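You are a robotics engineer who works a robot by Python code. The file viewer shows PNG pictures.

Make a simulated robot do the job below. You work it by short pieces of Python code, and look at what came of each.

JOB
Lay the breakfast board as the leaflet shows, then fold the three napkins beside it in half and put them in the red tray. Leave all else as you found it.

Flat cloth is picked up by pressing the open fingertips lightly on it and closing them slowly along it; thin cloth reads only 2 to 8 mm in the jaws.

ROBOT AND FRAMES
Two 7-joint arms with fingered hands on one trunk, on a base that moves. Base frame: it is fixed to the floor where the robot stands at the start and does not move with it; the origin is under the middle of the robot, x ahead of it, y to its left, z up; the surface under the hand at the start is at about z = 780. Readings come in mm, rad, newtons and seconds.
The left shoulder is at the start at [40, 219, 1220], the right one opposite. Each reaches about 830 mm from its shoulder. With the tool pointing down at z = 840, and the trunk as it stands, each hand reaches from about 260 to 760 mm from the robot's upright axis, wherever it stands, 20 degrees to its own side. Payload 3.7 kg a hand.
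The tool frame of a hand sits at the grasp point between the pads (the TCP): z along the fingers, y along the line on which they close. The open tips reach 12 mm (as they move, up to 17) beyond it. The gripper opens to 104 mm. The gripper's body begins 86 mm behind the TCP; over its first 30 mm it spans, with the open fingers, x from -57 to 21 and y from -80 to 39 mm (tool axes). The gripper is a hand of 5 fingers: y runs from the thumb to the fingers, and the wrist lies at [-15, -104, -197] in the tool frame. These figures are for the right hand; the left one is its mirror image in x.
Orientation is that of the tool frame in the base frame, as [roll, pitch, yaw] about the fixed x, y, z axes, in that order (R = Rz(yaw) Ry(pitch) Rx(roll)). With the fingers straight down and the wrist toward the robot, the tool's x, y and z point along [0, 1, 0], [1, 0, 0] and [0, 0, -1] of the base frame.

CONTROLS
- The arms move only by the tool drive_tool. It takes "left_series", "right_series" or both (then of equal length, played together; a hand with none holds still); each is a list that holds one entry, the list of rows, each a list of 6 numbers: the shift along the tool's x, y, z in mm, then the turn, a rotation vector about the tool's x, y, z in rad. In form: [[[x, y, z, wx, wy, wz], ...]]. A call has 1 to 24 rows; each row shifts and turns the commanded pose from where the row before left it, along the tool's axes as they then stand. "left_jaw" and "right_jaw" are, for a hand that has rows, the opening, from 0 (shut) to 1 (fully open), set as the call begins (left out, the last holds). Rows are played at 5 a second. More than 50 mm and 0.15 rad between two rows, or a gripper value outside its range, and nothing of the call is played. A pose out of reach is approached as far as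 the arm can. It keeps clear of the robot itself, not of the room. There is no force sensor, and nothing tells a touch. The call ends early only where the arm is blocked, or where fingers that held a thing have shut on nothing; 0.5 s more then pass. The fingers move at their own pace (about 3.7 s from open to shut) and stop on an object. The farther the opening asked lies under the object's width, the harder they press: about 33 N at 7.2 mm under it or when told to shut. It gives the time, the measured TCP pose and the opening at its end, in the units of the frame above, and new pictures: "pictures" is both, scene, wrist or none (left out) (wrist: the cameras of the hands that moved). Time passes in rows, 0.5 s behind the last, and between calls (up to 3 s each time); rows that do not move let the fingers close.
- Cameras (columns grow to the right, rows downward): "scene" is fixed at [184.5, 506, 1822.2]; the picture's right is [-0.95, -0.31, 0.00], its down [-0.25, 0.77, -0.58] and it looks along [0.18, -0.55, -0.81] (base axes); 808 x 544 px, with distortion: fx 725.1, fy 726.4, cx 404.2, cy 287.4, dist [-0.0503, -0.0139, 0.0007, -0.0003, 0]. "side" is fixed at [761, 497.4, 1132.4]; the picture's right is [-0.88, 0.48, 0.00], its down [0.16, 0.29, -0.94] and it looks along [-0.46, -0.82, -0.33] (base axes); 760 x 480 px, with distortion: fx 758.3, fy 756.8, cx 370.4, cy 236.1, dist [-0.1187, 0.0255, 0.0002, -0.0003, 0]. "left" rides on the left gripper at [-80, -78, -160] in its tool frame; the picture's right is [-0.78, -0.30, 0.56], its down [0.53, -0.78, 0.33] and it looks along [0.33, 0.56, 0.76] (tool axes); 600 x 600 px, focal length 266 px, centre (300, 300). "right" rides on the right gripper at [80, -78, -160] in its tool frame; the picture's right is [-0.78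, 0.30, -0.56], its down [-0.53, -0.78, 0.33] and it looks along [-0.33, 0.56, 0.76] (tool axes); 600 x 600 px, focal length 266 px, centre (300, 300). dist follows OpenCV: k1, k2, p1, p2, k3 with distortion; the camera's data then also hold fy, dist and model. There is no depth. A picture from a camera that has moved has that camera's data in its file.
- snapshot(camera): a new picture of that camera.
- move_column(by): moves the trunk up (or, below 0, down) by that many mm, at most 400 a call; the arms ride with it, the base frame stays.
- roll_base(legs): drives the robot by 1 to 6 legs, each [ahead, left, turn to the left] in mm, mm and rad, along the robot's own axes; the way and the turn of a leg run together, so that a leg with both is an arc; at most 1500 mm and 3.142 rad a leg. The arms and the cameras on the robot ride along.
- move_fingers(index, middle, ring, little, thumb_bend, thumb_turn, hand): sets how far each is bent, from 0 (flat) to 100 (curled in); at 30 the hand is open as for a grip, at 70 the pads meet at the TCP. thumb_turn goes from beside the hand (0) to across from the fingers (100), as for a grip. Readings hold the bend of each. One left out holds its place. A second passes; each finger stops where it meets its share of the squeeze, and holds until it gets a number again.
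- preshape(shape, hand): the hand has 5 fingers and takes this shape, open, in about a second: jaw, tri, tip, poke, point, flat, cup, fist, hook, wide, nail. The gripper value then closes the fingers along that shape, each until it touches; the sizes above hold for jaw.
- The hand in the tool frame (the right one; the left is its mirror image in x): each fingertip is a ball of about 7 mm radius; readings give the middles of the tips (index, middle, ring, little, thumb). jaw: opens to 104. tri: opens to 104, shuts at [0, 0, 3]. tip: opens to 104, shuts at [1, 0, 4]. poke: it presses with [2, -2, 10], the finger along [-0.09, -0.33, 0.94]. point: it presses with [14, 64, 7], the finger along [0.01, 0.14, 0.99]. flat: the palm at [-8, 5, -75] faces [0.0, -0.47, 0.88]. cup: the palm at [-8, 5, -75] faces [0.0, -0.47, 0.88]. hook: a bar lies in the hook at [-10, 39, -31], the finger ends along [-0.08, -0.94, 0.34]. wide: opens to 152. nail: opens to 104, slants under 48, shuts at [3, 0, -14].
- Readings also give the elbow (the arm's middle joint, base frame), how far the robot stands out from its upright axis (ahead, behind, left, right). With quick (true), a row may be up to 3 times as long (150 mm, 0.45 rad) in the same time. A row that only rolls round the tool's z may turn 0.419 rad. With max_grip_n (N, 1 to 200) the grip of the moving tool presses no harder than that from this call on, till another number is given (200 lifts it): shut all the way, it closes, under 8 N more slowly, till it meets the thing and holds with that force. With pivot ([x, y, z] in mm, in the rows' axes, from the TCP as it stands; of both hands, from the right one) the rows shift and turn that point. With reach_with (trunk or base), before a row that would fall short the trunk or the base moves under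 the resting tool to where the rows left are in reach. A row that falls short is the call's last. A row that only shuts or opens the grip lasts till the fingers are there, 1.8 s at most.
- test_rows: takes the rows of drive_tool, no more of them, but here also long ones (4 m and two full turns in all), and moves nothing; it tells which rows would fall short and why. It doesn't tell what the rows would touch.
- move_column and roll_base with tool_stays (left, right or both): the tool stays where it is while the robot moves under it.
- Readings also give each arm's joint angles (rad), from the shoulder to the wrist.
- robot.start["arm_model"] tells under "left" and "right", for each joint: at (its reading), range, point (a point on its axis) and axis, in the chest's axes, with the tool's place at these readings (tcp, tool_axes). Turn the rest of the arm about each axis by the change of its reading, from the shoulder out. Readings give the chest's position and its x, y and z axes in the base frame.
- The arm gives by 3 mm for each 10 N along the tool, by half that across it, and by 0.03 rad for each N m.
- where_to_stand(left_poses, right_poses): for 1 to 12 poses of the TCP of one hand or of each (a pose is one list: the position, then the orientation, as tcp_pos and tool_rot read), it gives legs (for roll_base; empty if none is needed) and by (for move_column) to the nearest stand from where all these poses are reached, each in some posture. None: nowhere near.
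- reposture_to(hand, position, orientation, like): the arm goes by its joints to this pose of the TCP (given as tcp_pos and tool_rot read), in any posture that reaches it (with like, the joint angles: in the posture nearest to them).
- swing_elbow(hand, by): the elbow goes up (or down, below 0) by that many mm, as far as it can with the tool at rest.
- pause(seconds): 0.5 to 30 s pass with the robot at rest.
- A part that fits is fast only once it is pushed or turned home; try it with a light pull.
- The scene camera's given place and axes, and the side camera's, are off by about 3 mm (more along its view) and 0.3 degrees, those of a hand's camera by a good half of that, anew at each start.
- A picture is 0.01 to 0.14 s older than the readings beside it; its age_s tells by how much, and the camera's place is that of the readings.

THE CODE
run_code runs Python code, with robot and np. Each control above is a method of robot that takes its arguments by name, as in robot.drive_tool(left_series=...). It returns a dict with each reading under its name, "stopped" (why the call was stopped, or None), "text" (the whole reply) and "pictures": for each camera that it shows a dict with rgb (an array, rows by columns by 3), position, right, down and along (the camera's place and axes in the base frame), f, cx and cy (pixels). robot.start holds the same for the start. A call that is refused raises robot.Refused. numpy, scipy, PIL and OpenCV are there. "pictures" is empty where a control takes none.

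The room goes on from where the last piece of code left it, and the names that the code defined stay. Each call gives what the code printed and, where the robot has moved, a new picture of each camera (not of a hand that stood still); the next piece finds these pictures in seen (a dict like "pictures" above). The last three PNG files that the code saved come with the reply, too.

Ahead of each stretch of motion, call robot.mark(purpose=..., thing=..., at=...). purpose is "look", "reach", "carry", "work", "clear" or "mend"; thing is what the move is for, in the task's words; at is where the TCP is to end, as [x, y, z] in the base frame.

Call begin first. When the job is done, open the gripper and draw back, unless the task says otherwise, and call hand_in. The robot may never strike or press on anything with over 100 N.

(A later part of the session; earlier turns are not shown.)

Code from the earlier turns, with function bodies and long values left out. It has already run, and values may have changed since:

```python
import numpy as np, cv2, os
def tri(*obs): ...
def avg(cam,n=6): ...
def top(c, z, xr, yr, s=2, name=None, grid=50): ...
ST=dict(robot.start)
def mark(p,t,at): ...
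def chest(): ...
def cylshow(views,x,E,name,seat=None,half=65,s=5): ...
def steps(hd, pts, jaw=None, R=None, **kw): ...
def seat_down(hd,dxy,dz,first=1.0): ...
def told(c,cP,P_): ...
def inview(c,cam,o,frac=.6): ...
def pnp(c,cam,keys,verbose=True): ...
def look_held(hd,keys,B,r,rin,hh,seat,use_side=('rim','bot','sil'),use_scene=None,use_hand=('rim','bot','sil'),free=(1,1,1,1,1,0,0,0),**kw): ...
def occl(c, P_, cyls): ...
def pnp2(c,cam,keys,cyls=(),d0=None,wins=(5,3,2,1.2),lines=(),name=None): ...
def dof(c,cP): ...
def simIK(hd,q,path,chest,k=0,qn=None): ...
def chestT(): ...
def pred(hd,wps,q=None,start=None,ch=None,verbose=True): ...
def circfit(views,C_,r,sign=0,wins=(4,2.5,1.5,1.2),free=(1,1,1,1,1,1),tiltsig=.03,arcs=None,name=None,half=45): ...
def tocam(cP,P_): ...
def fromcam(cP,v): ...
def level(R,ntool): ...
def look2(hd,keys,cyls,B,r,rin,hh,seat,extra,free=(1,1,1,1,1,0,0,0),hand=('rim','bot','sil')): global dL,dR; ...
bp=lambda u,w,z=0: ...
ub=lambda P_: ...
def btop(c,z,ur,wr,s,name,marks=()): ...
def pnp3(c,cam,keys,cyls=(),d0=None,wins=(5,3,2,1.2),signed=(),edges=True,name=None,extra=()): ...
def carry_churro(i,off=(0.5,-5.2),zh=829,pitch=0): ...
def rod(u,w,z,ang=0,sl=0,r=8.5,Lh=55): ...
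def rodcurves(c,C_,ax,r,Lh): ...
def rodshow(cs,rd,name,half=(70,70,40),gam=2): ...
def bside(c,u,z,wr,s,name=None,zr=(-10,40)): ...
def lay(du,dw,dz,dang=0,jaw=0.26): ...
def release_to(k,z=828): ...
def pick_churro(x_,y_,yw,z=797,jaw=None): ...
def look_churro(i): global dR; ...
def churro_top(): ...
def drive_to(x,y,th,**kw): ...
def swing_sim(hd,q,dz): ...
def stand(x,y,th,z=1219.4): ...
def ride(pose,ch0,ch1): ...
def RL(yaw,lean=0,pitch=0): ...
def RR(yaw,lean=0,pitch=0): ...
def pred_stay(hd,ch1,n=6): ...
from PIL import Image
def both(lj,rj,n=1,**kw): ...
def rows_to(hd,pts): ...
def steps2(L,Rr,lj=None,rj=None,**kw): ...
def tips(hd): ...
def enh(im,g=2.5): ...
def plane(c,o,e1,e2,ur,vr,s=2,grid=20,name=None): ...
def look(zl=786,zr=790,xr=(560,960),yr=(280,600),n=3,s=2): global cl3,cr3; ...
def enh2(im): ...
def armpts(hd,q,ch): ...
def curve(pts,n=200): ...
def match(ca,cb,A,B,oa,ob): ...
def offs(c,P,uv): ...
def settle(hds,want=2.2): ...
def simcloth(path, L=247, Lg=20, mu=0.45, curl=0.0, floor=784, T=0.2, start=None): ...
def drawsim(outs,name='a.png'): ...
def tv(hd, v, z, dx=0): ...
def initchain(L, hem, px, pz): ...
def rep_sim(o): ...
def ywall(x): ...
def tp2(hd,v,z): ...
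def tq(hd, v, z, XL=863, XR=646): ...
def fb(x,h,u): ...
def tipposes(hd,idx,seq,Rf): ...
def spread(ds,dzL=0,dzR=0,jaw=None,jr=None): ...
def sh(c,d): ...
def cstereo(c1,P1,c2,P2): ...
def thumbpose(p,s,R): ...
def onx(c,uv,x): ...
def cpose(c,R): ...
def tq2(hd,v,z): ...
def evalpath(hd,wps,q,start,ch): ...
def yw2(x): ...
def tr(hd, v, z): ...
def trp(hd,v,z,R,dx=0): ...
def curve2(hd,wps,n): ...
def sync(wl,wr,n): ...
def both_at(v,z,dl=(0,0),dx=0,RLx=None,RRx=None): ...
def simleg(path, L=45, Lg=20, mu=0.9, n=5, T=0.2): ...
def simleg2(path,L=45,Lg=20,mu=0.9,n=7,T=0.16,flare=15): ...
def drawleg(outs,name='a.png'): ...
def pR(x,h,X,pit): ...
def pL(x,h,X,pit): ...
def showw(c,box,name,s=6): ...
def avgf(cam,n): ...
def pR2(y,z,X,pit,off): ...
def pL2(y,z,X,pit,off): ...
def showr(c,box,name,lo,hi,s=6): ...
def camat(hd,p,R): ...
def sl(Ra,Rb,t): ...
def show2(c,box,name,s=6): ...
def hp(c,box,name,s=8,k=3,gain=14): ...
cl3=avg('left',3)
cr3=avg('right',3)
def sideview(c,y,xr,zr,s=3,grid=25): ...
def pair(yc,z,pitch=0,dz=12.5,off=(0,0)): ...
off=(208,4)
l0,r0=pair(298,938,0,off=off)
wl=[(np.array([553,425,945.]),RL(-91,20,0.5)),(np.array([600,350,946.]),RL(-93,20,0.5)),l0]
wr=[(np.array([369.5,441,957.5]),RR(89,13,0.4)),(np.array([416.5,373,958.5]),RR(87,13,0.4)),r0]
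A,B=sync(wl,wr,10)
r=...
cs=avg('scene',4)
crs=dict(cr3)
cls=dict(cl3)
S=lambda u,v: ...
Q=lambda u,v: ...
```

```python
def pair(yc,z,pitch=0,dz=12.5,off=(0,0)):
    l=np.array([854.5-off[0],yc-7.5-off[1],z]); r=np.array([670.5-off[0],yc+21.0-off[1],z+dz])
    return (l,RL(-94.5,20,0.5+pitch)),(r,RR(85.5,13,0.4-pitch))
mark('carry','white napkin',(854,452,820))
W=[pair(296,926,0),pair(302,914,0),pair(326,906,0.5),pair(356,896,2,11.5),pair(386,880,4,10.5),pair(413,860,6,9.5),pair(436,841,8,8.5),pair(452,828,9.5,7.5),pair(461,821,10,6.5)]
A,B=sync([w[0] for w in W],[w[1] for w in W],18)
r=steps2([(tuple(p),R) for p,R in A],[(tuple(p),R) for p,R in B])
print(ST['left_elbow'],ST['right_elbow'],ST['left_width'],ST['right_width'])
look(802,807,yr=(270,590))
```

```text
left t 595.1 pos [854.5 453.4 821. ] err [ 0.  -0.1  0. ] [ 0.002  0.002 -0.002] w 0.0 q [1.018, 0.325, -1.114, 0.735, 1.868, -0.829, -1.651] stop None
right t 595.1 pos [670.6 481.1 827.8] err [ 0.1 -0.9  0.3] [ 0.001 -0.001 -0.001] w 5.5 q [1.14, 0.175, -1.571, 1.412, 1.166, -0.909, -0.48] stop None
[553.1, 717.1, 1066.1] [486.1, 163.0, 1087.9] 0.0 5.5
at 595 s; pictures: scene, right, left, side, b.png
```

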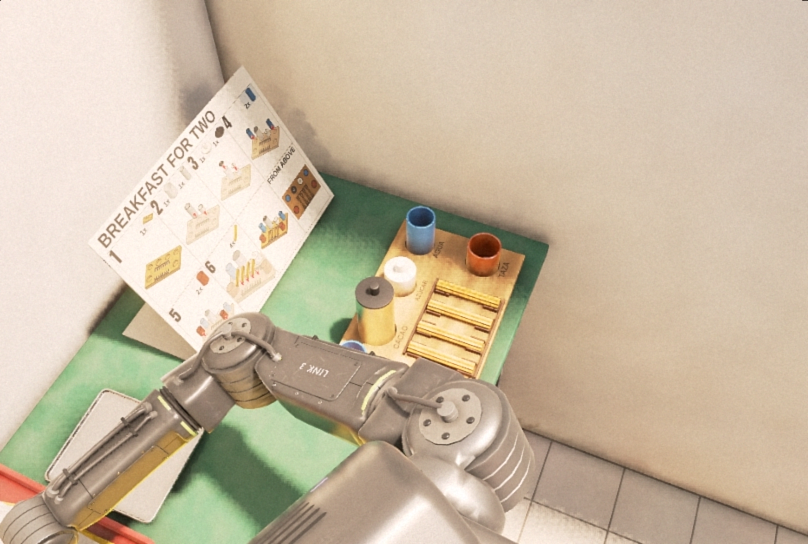

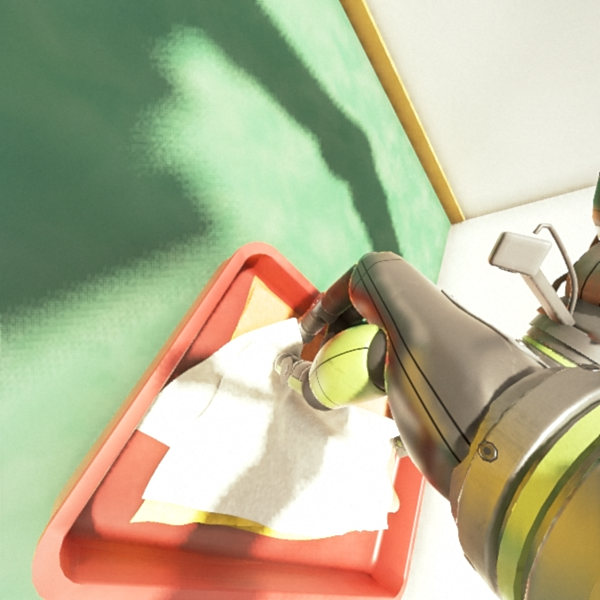

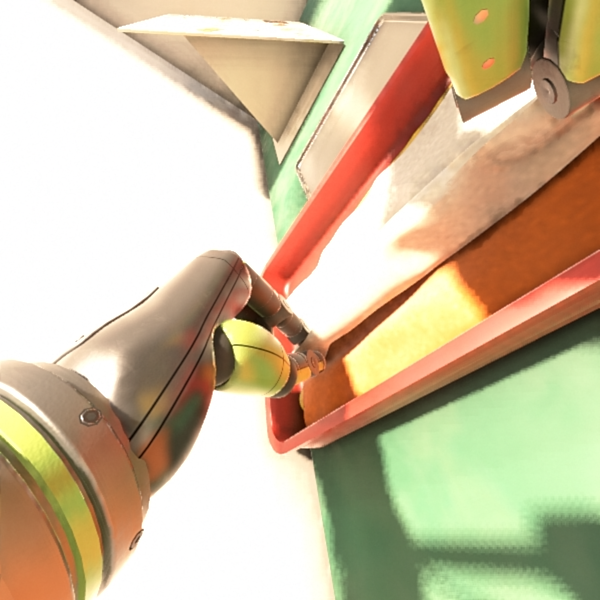

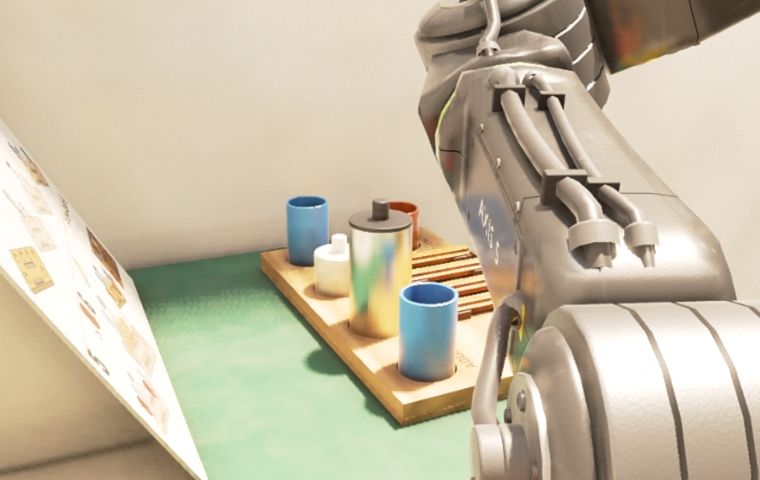

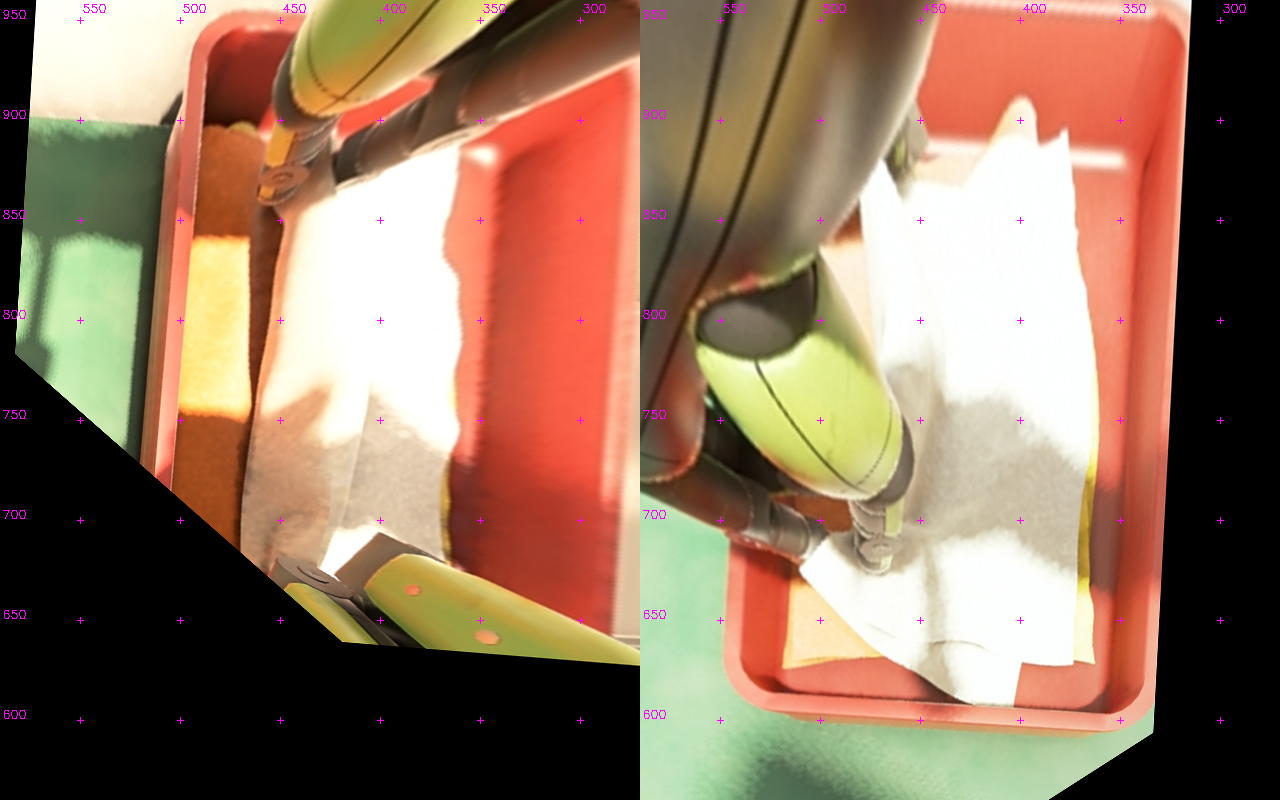

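```python
cl3=avg('left',8); cr3=avg('right',8)
def enh(im,ch=2):
    g=im[...,ch].astype(float)
    a=np.clip((g-120)/110,0,1)*0.45+np.clip((g-232)/23,0,1)*0.55
    return np.repeat((a*255).astype(np.uint8)[...,None],3,2)
t=top(cr3,805,(590,930),(330,540),3.2,grid=0); t2=top(cr3,805,(590,930),(330,540),3.2)
Image.fromarray(np.hstack([t2,enh(t)])).save('a.png')
t=top(cl3,800,(640,930),(320,530),3.2,grid=0); t2=top(cl3,800,(640,930),(320,530),3.2)
Image.fromarray(np.hstack([t2,enh(t)])).save('b.png')
Image.fromarray(cr3['rgb'][300:560,120:430]).resize((1240,1040),Image.BICUBIC).save('c.png')
print(cl3['position'],cr3['position'])
```

```text
[733.3 561.4 928.2] [553.  436.7 976. ]
at 595 s; pictures: a.png, b.png, c.png
```

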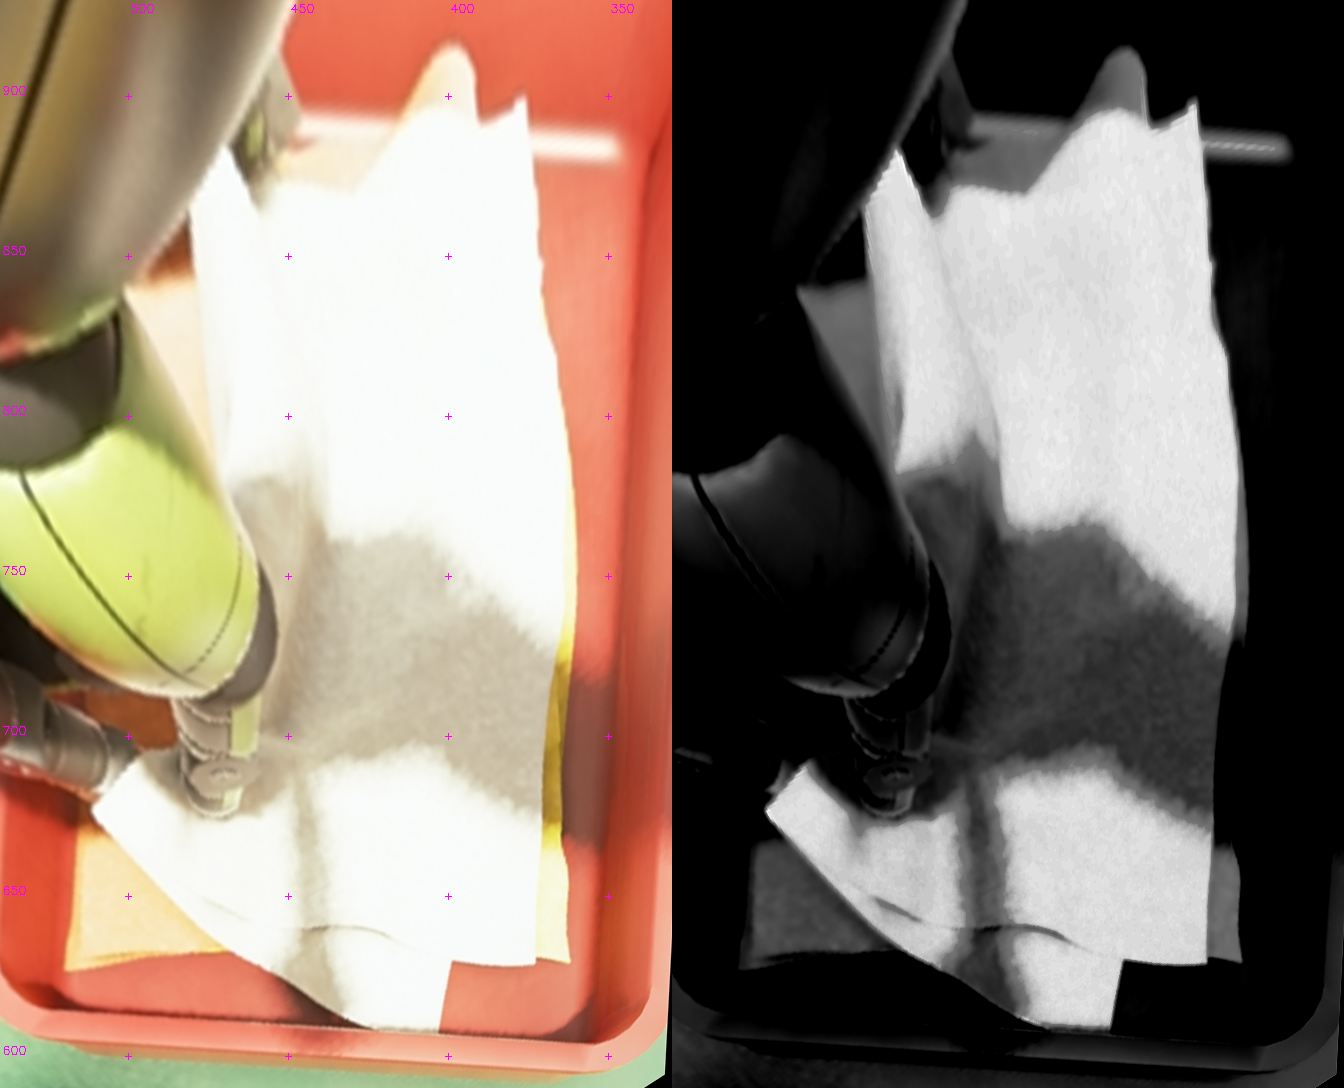

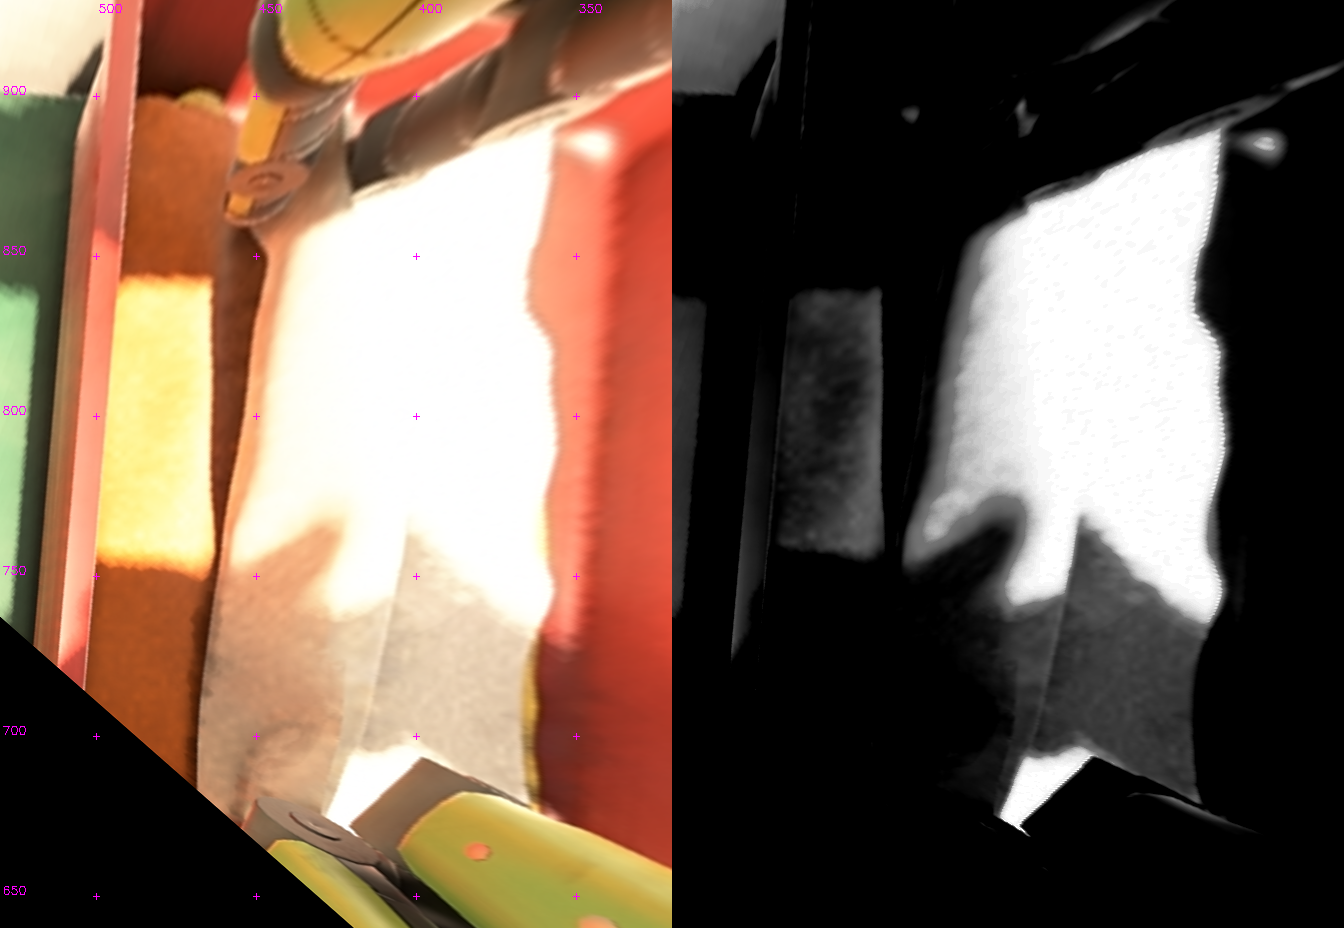

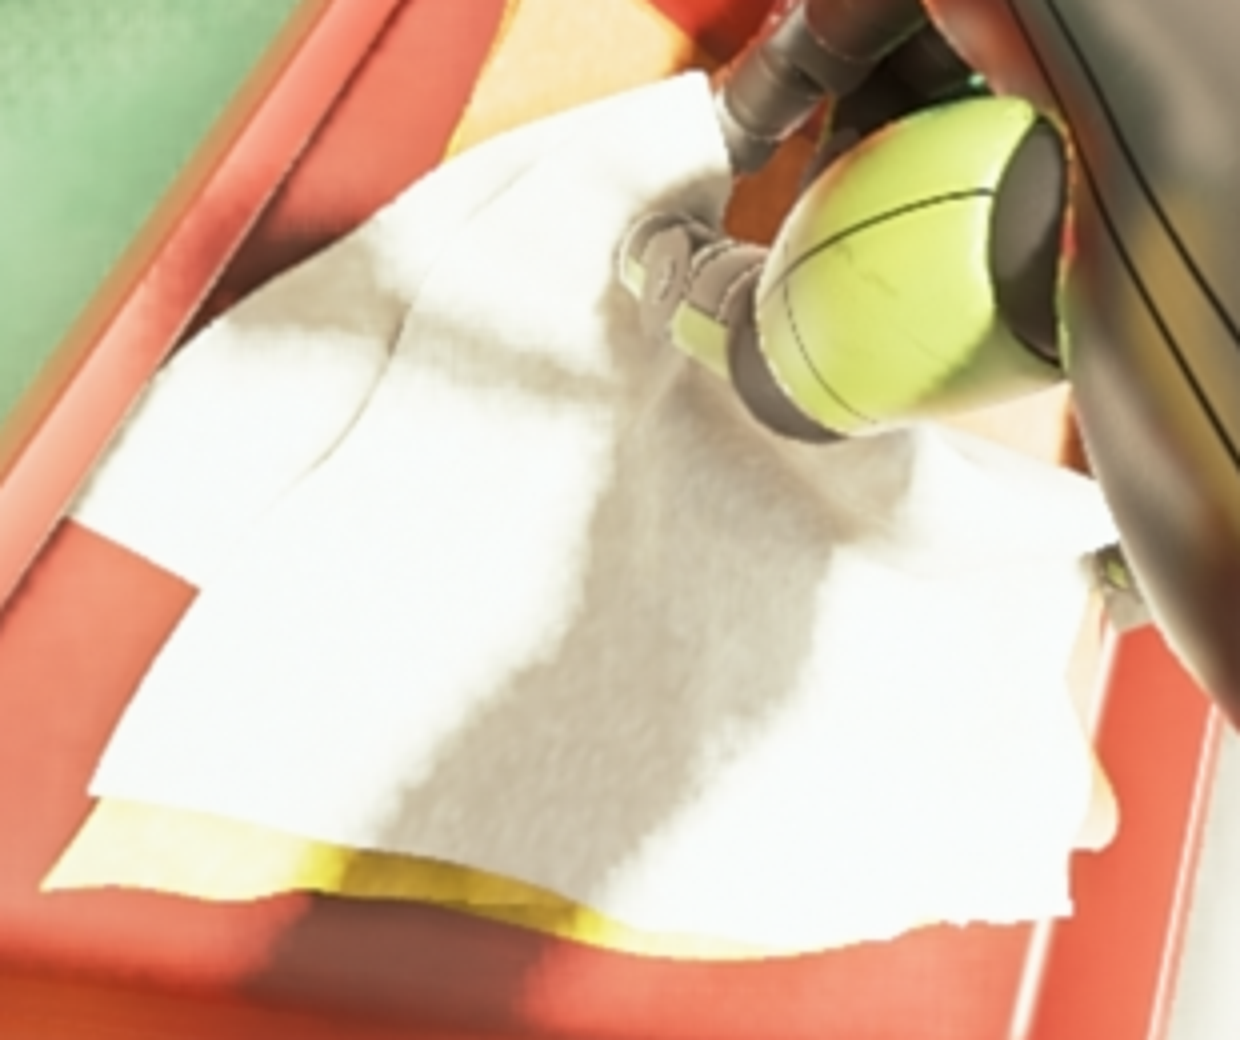

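```python
def pair(yc,z,pitch=0,dz=12.5,t=0):
    l=np.array([854.5+0.3*t,yc-7.5,z]); r=np.array([670.5-0.7*t,yc+21.0,z+dz])
    return (l,RL(-94.5,20,0.5+pitch)),(r,RR(85.5,13,0.4-pitch))
mark('mend','white napkin',(857,290,940))
W=[pair(450,842,8,2,2),pair(422,886,5,-12,5),pair(388,930,2,-18,6),pair(352,958,0,-8,7.5),pair(318,954,0,4,8),pair(298,942,0,8,8)]
A,B=sync([w[0] for w in W],[w[1] for w in W],14)
r=steps2([(tuple(p),R) for p,R in A],[(tuple(p),R) for p,R in B])
print(ST['left_width'],ST['right_width']); tips('left'); tips('right')
cs=avg('scene',4); cl3=avg('left',4); cr3=avg('right',4)
Image.fromarray(cs['rgb'][400:544,0:200]).resize((1400,1008),Image.BICUBIC).save('a.png')
Image.fromarray(cr3['rgb'][290:470,150:430]).resize((1400,900),Image.BICUBIC).save('c.png')
Image.fromarray(cl3['rgb'][250:440,290:600]).resize((1550,950),Image.BICUBIC).save('b.png')
```

```text
left t 599.3 pos [856.5 290.7 942.2] err [-0.4  0.2  0.2] [-0.001 -0.006  0.   ] w 0.0 q [1.379, -0.084, -1.391, 0.489, 1.74, -0.867, -1.218] stop None
right t 599.3 pos [665.1 319.3 950.2] err [0.2 0.3 0.2] [ 0.    -0.     0.002] w 5.5 q [1.225, 0.717, -1.335, 1.749, 1.593, -0.986, -0.815] stop None
0.0 5.5
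left tool [[-1.1, 5.5, 3.9], [-0.1, -8.7, 3.7]] base [[856.4, 285.2, 938.2], [858.4, 299.2, 938.6]]
right tool [[2.6, 4.9, 3.4], [0.1, -10.2, 1.9]] base [[663.7, 324.3, 946.3], [664.6, 309.1, 948.3]]
at 600 s; pictures: scene, right, left, side, a.png, c.png, b.png
```

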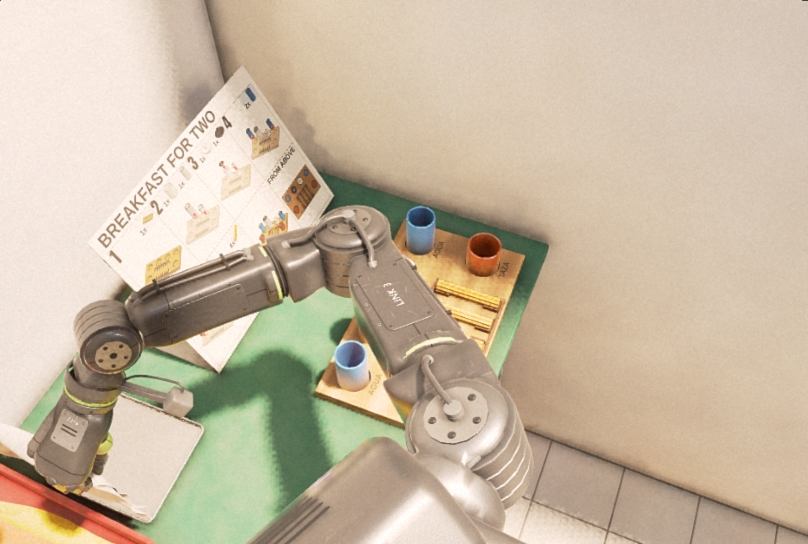

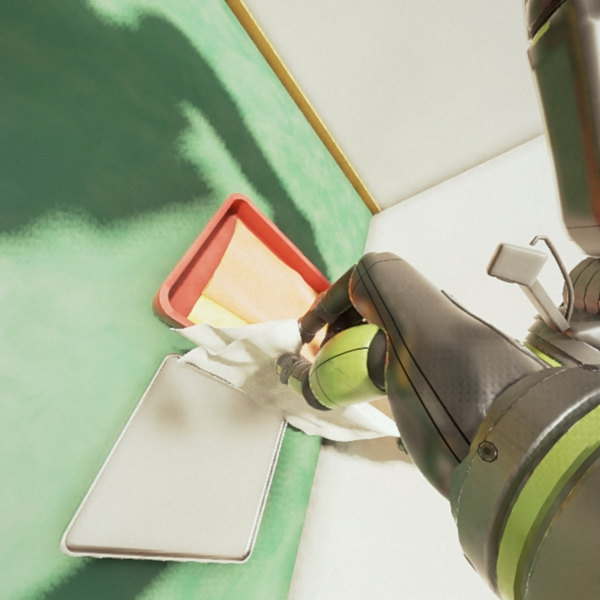

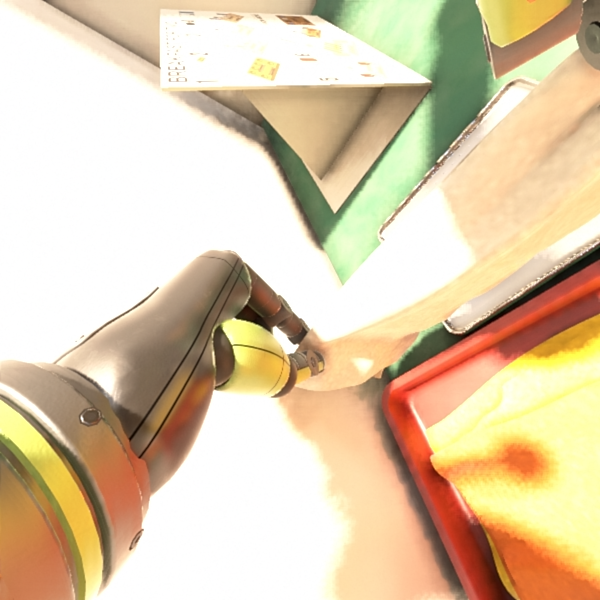

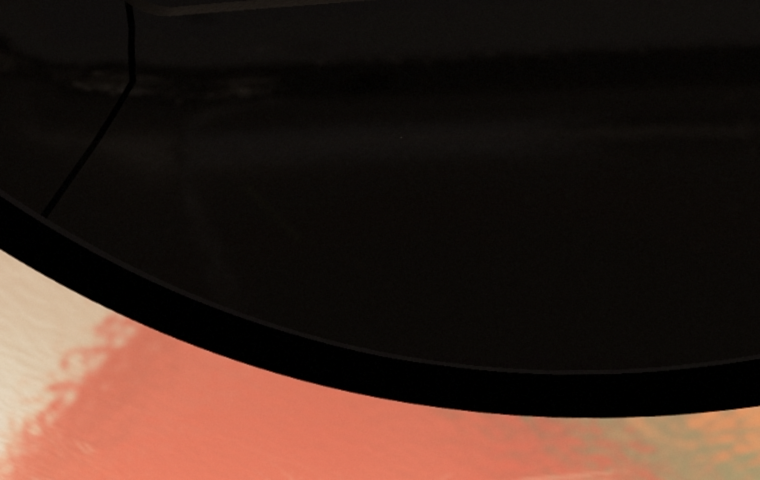

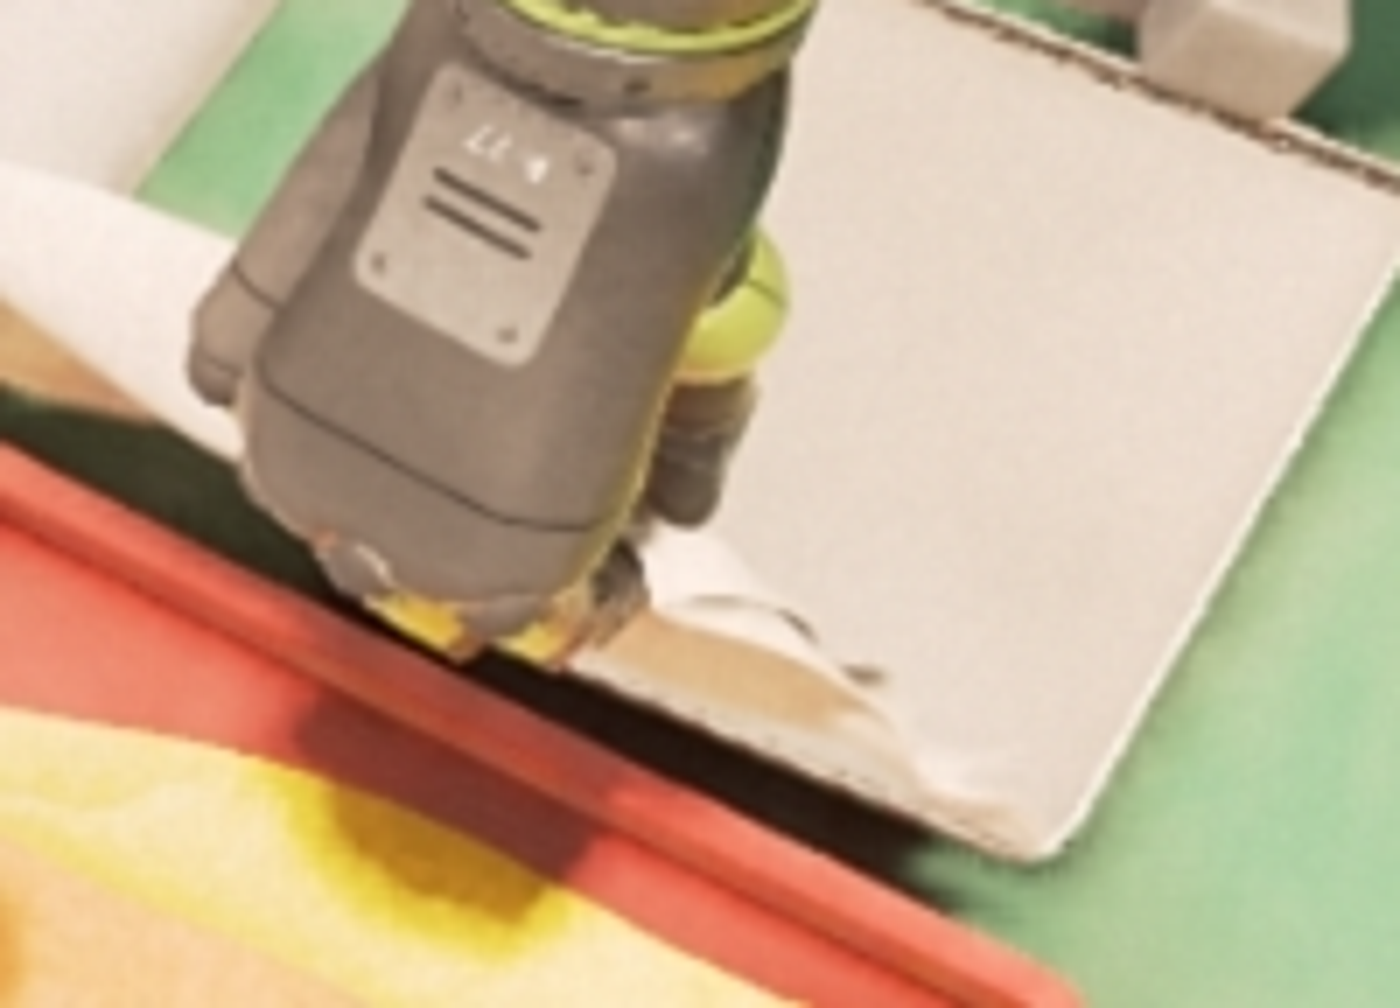

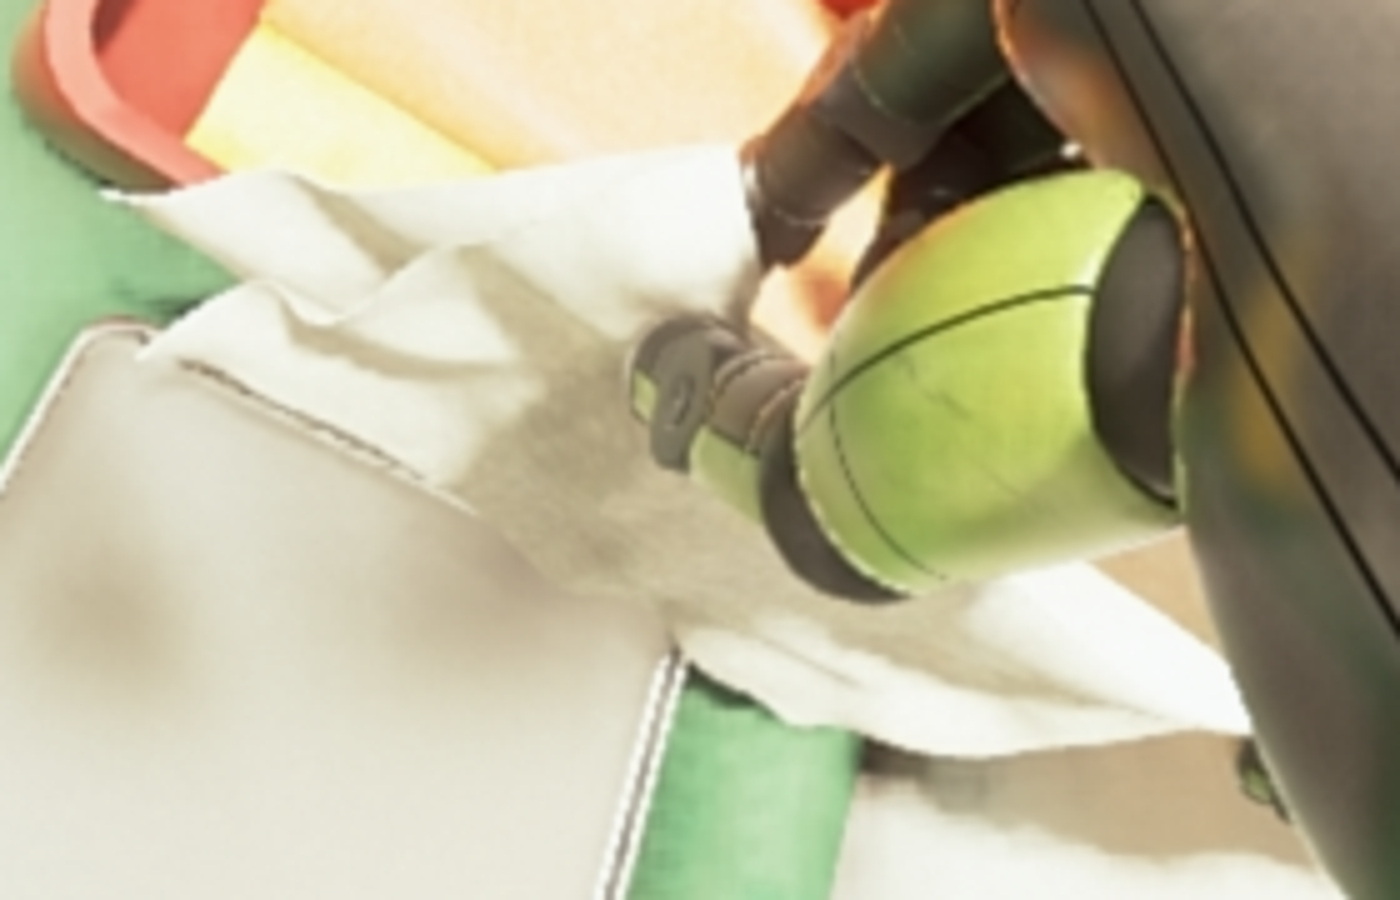

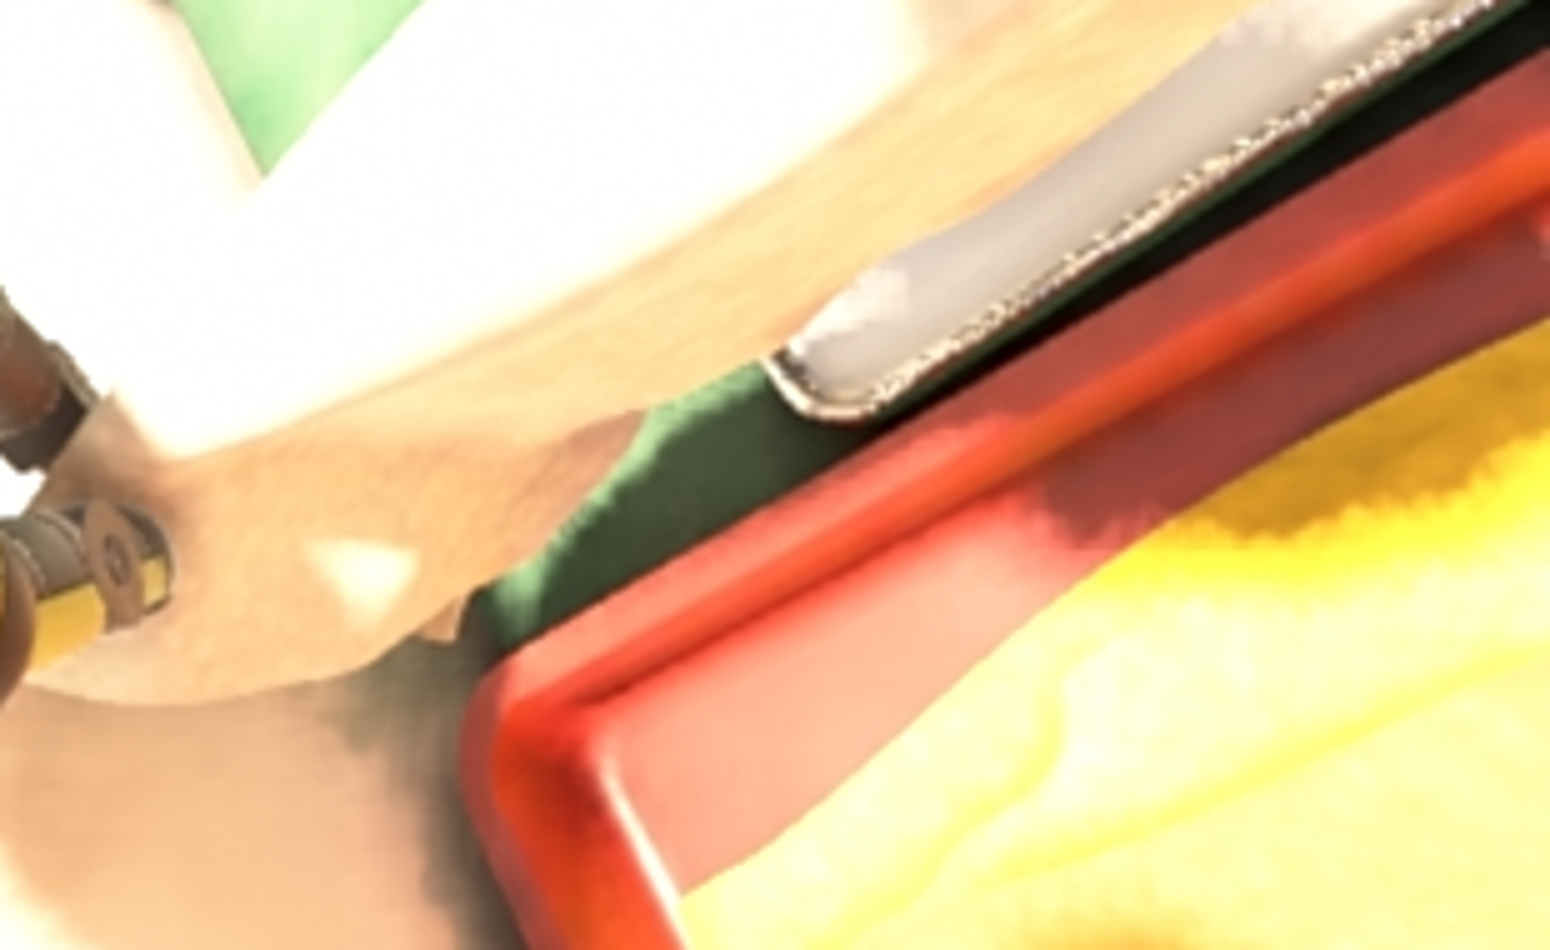

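```python
def pair(yc,z,pitch=0,dz=12.5,t=8,dx=0):
    l=np.array([854.5+0.3*t+dx,yc-7.5,z]); r=np.array([670.5-0.7*t+dx,yc+21.0,z+dz])
    return (l,RL(-94.5,20,0.5+pitch)),(r,RR(85.5,13,0.4-pitch))
mark('carry','white napkin',(866,446,815))
W=[pair(297,927,0,9),pair(302,914,0,10,dx=1),pair(326,906,0.5,10,dx=4),pair(356,896,2,10,dx=7),pair(386,880,3,9.5,dx=9),pair(412,859,4,9,dx=10),pair(434,838,5,8,dx=10),pair(448,823,5,7,dx=10),pair(455,815,5,5,dx=10)]
A,B=sync([w[0] for w in W],[w[1] for w in W],18)
r=steps2([(tuple(p),R) for p,R in A],[(tuple(p),R) for p,R in B])
print(ST['left_elbow'],ST['right_elbow'],ST['left_width'],ST['right_width'])
def traylook(n=5):
    global cl3,cr3
    cl3=avg('left',n); cr3=avg('right',n)
    t=top(cr3,805,(590,930),(330,550),3,grid=0); t2=top(cr3,805,(590,930),(330,550),3)
    Image.fromarray(np.hstack([t2,enh(t)])).save('a.png')
    t=top(cl3,800,(640,930),(320,530),3,grid=0); t2=top(cl3,800,(640,930),(320,530),3)
    Image.fromarray(np.hstack([t2,enh(t)])).save('b.png')
traylook()
```

```text
left t 604.3 pos [866.3 447.5 814.8] err [-0.6  0.  -0.2] [ 0.    -0.004  0.002] w 0.0 q [1.086, 0.253, -1.216, 0.62, 1.873, -0.815, -1.642] stop None
right t 604.3 pos [676.3 475.5 820.4] err [ 1.4 -0.5  0.4] [-0.    -0.002 -0.002] w 5.5 q [1.101, 0.223, -1.545, 1.407, 1.216, -0.824, -0.565] stop None
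[563.0, 692.1, 1079.0] [476.0, 149.0, 1076.9] 0.0 5.5
at 604 s; pictures: scene, right, left, side, a.png, b.png
```

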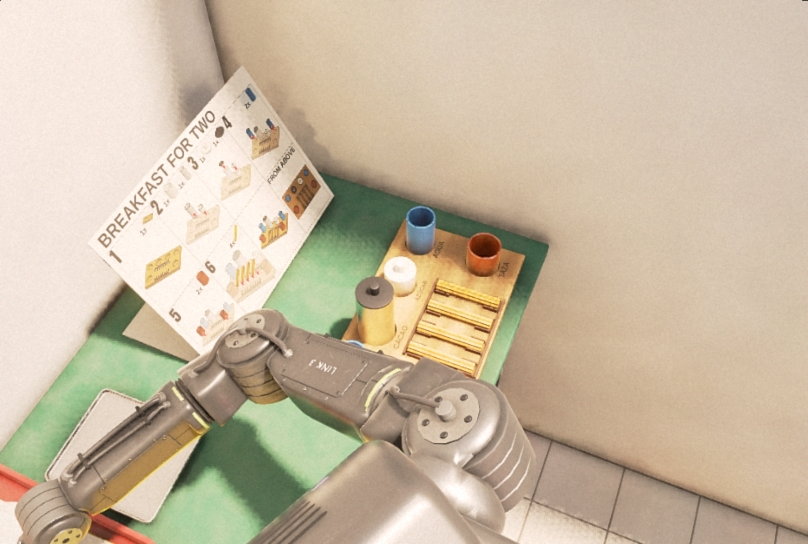

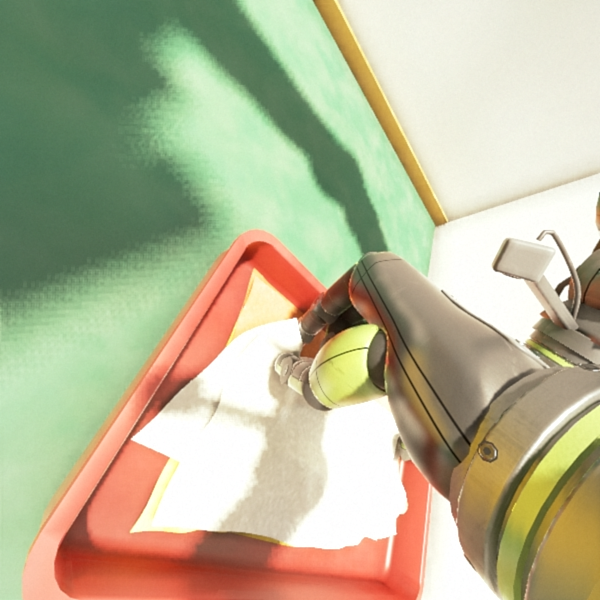

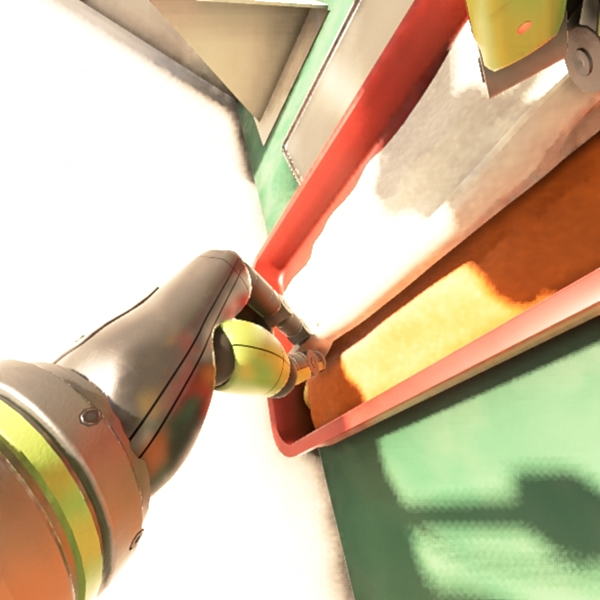

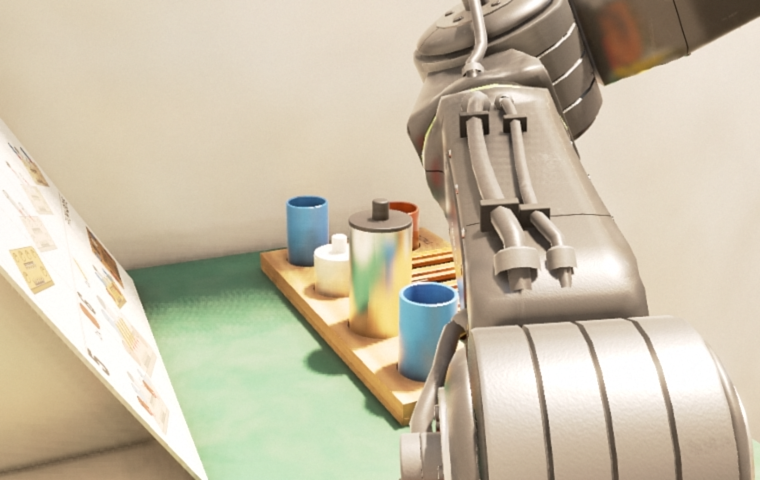

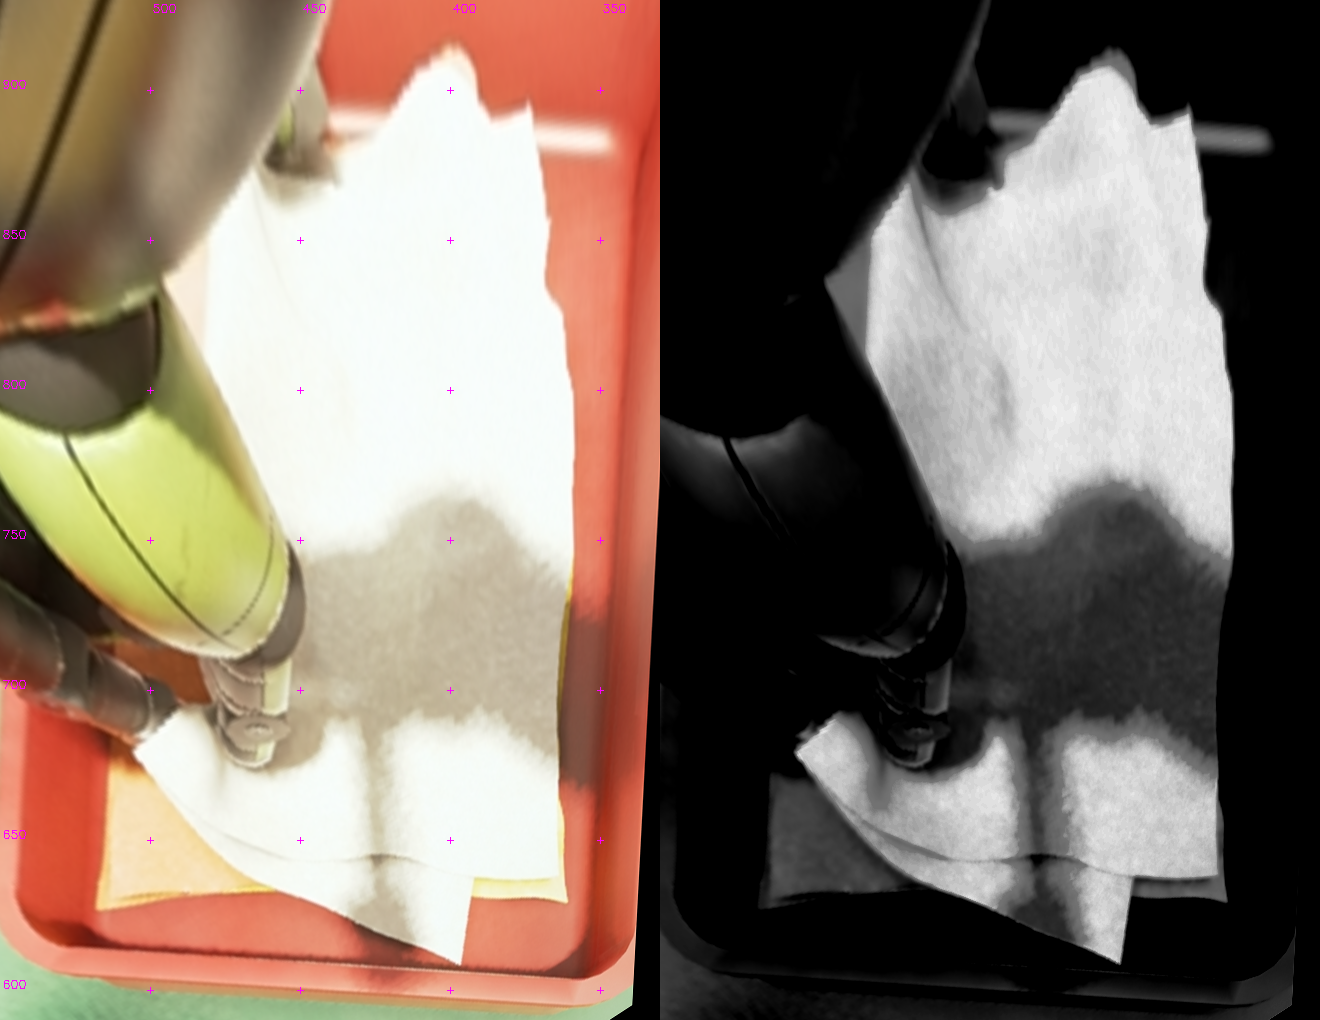

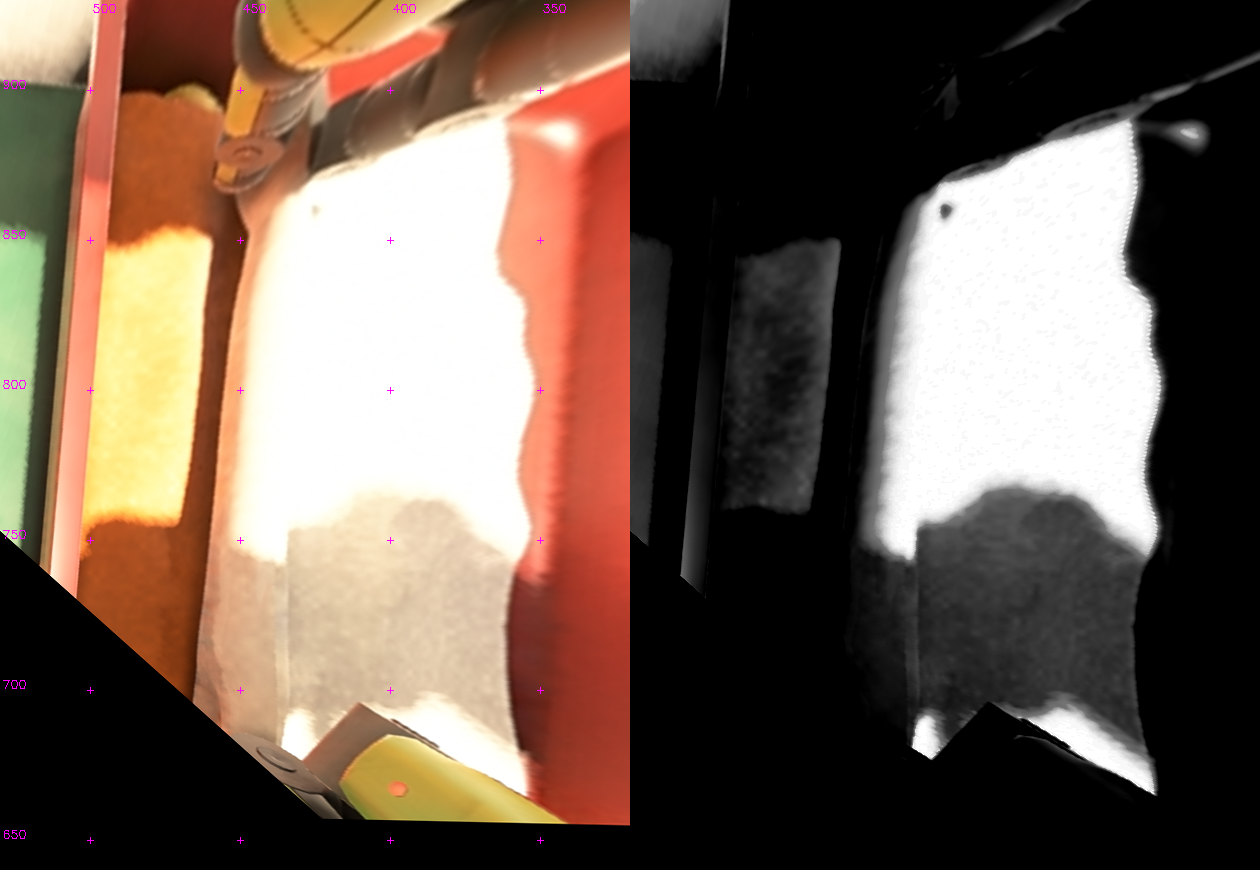

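```python
mark('mend','white napkin',(676,455,812))
Rp=lambda p:RR(85.5,13,0.4-p)
pts=[((675,475.5-20*u,821.5+2*u),Rp(5-9*u)) for u in np.linspace(1/7,1,7)]
r=steps2(None,pts,rj=0.40,max_grip_n=6)
print(ST['right_width']); tips('right')
r=steps2(None,[(675,455.5,818),(675,455.5,814),(675,455.5,812)])
tips('right')
traylook()
```

```text
right t 606.3 pos [675.3 454.4 823.7] err [ 0.3 -1.1  0.2] [-0.004  0.002 -0.   ] w 41.0 q [1.035, 0.349, -1.473, 1.459, 1.354, -0.712, -0.742] stop None
41.0
right tool [[-0.7, 28.1, 3.9], [0.0, -28.9, 3.2]] base [[679.1, 482.5, 822.1], [673.8, 425.8, 818.5]]
right t 607.4 pos [675.9 454.7 812.9] err [ 0.9 -0.8  0.9] [-0.004  0.002 -0.   ] w 41.0 q [1.018, 0.34, -1.477, 1.431, 1.358, -0.698, -0.768] stop None
right tool [[-0.7, 28.1, 3.9], [0.0, -28.9, 3.2]] base [[679.7, 482.8, 811.3], [674.4, 426.1, 807.7]]
at 607 s; pictures: scene, right, side, a.png, b.png
```

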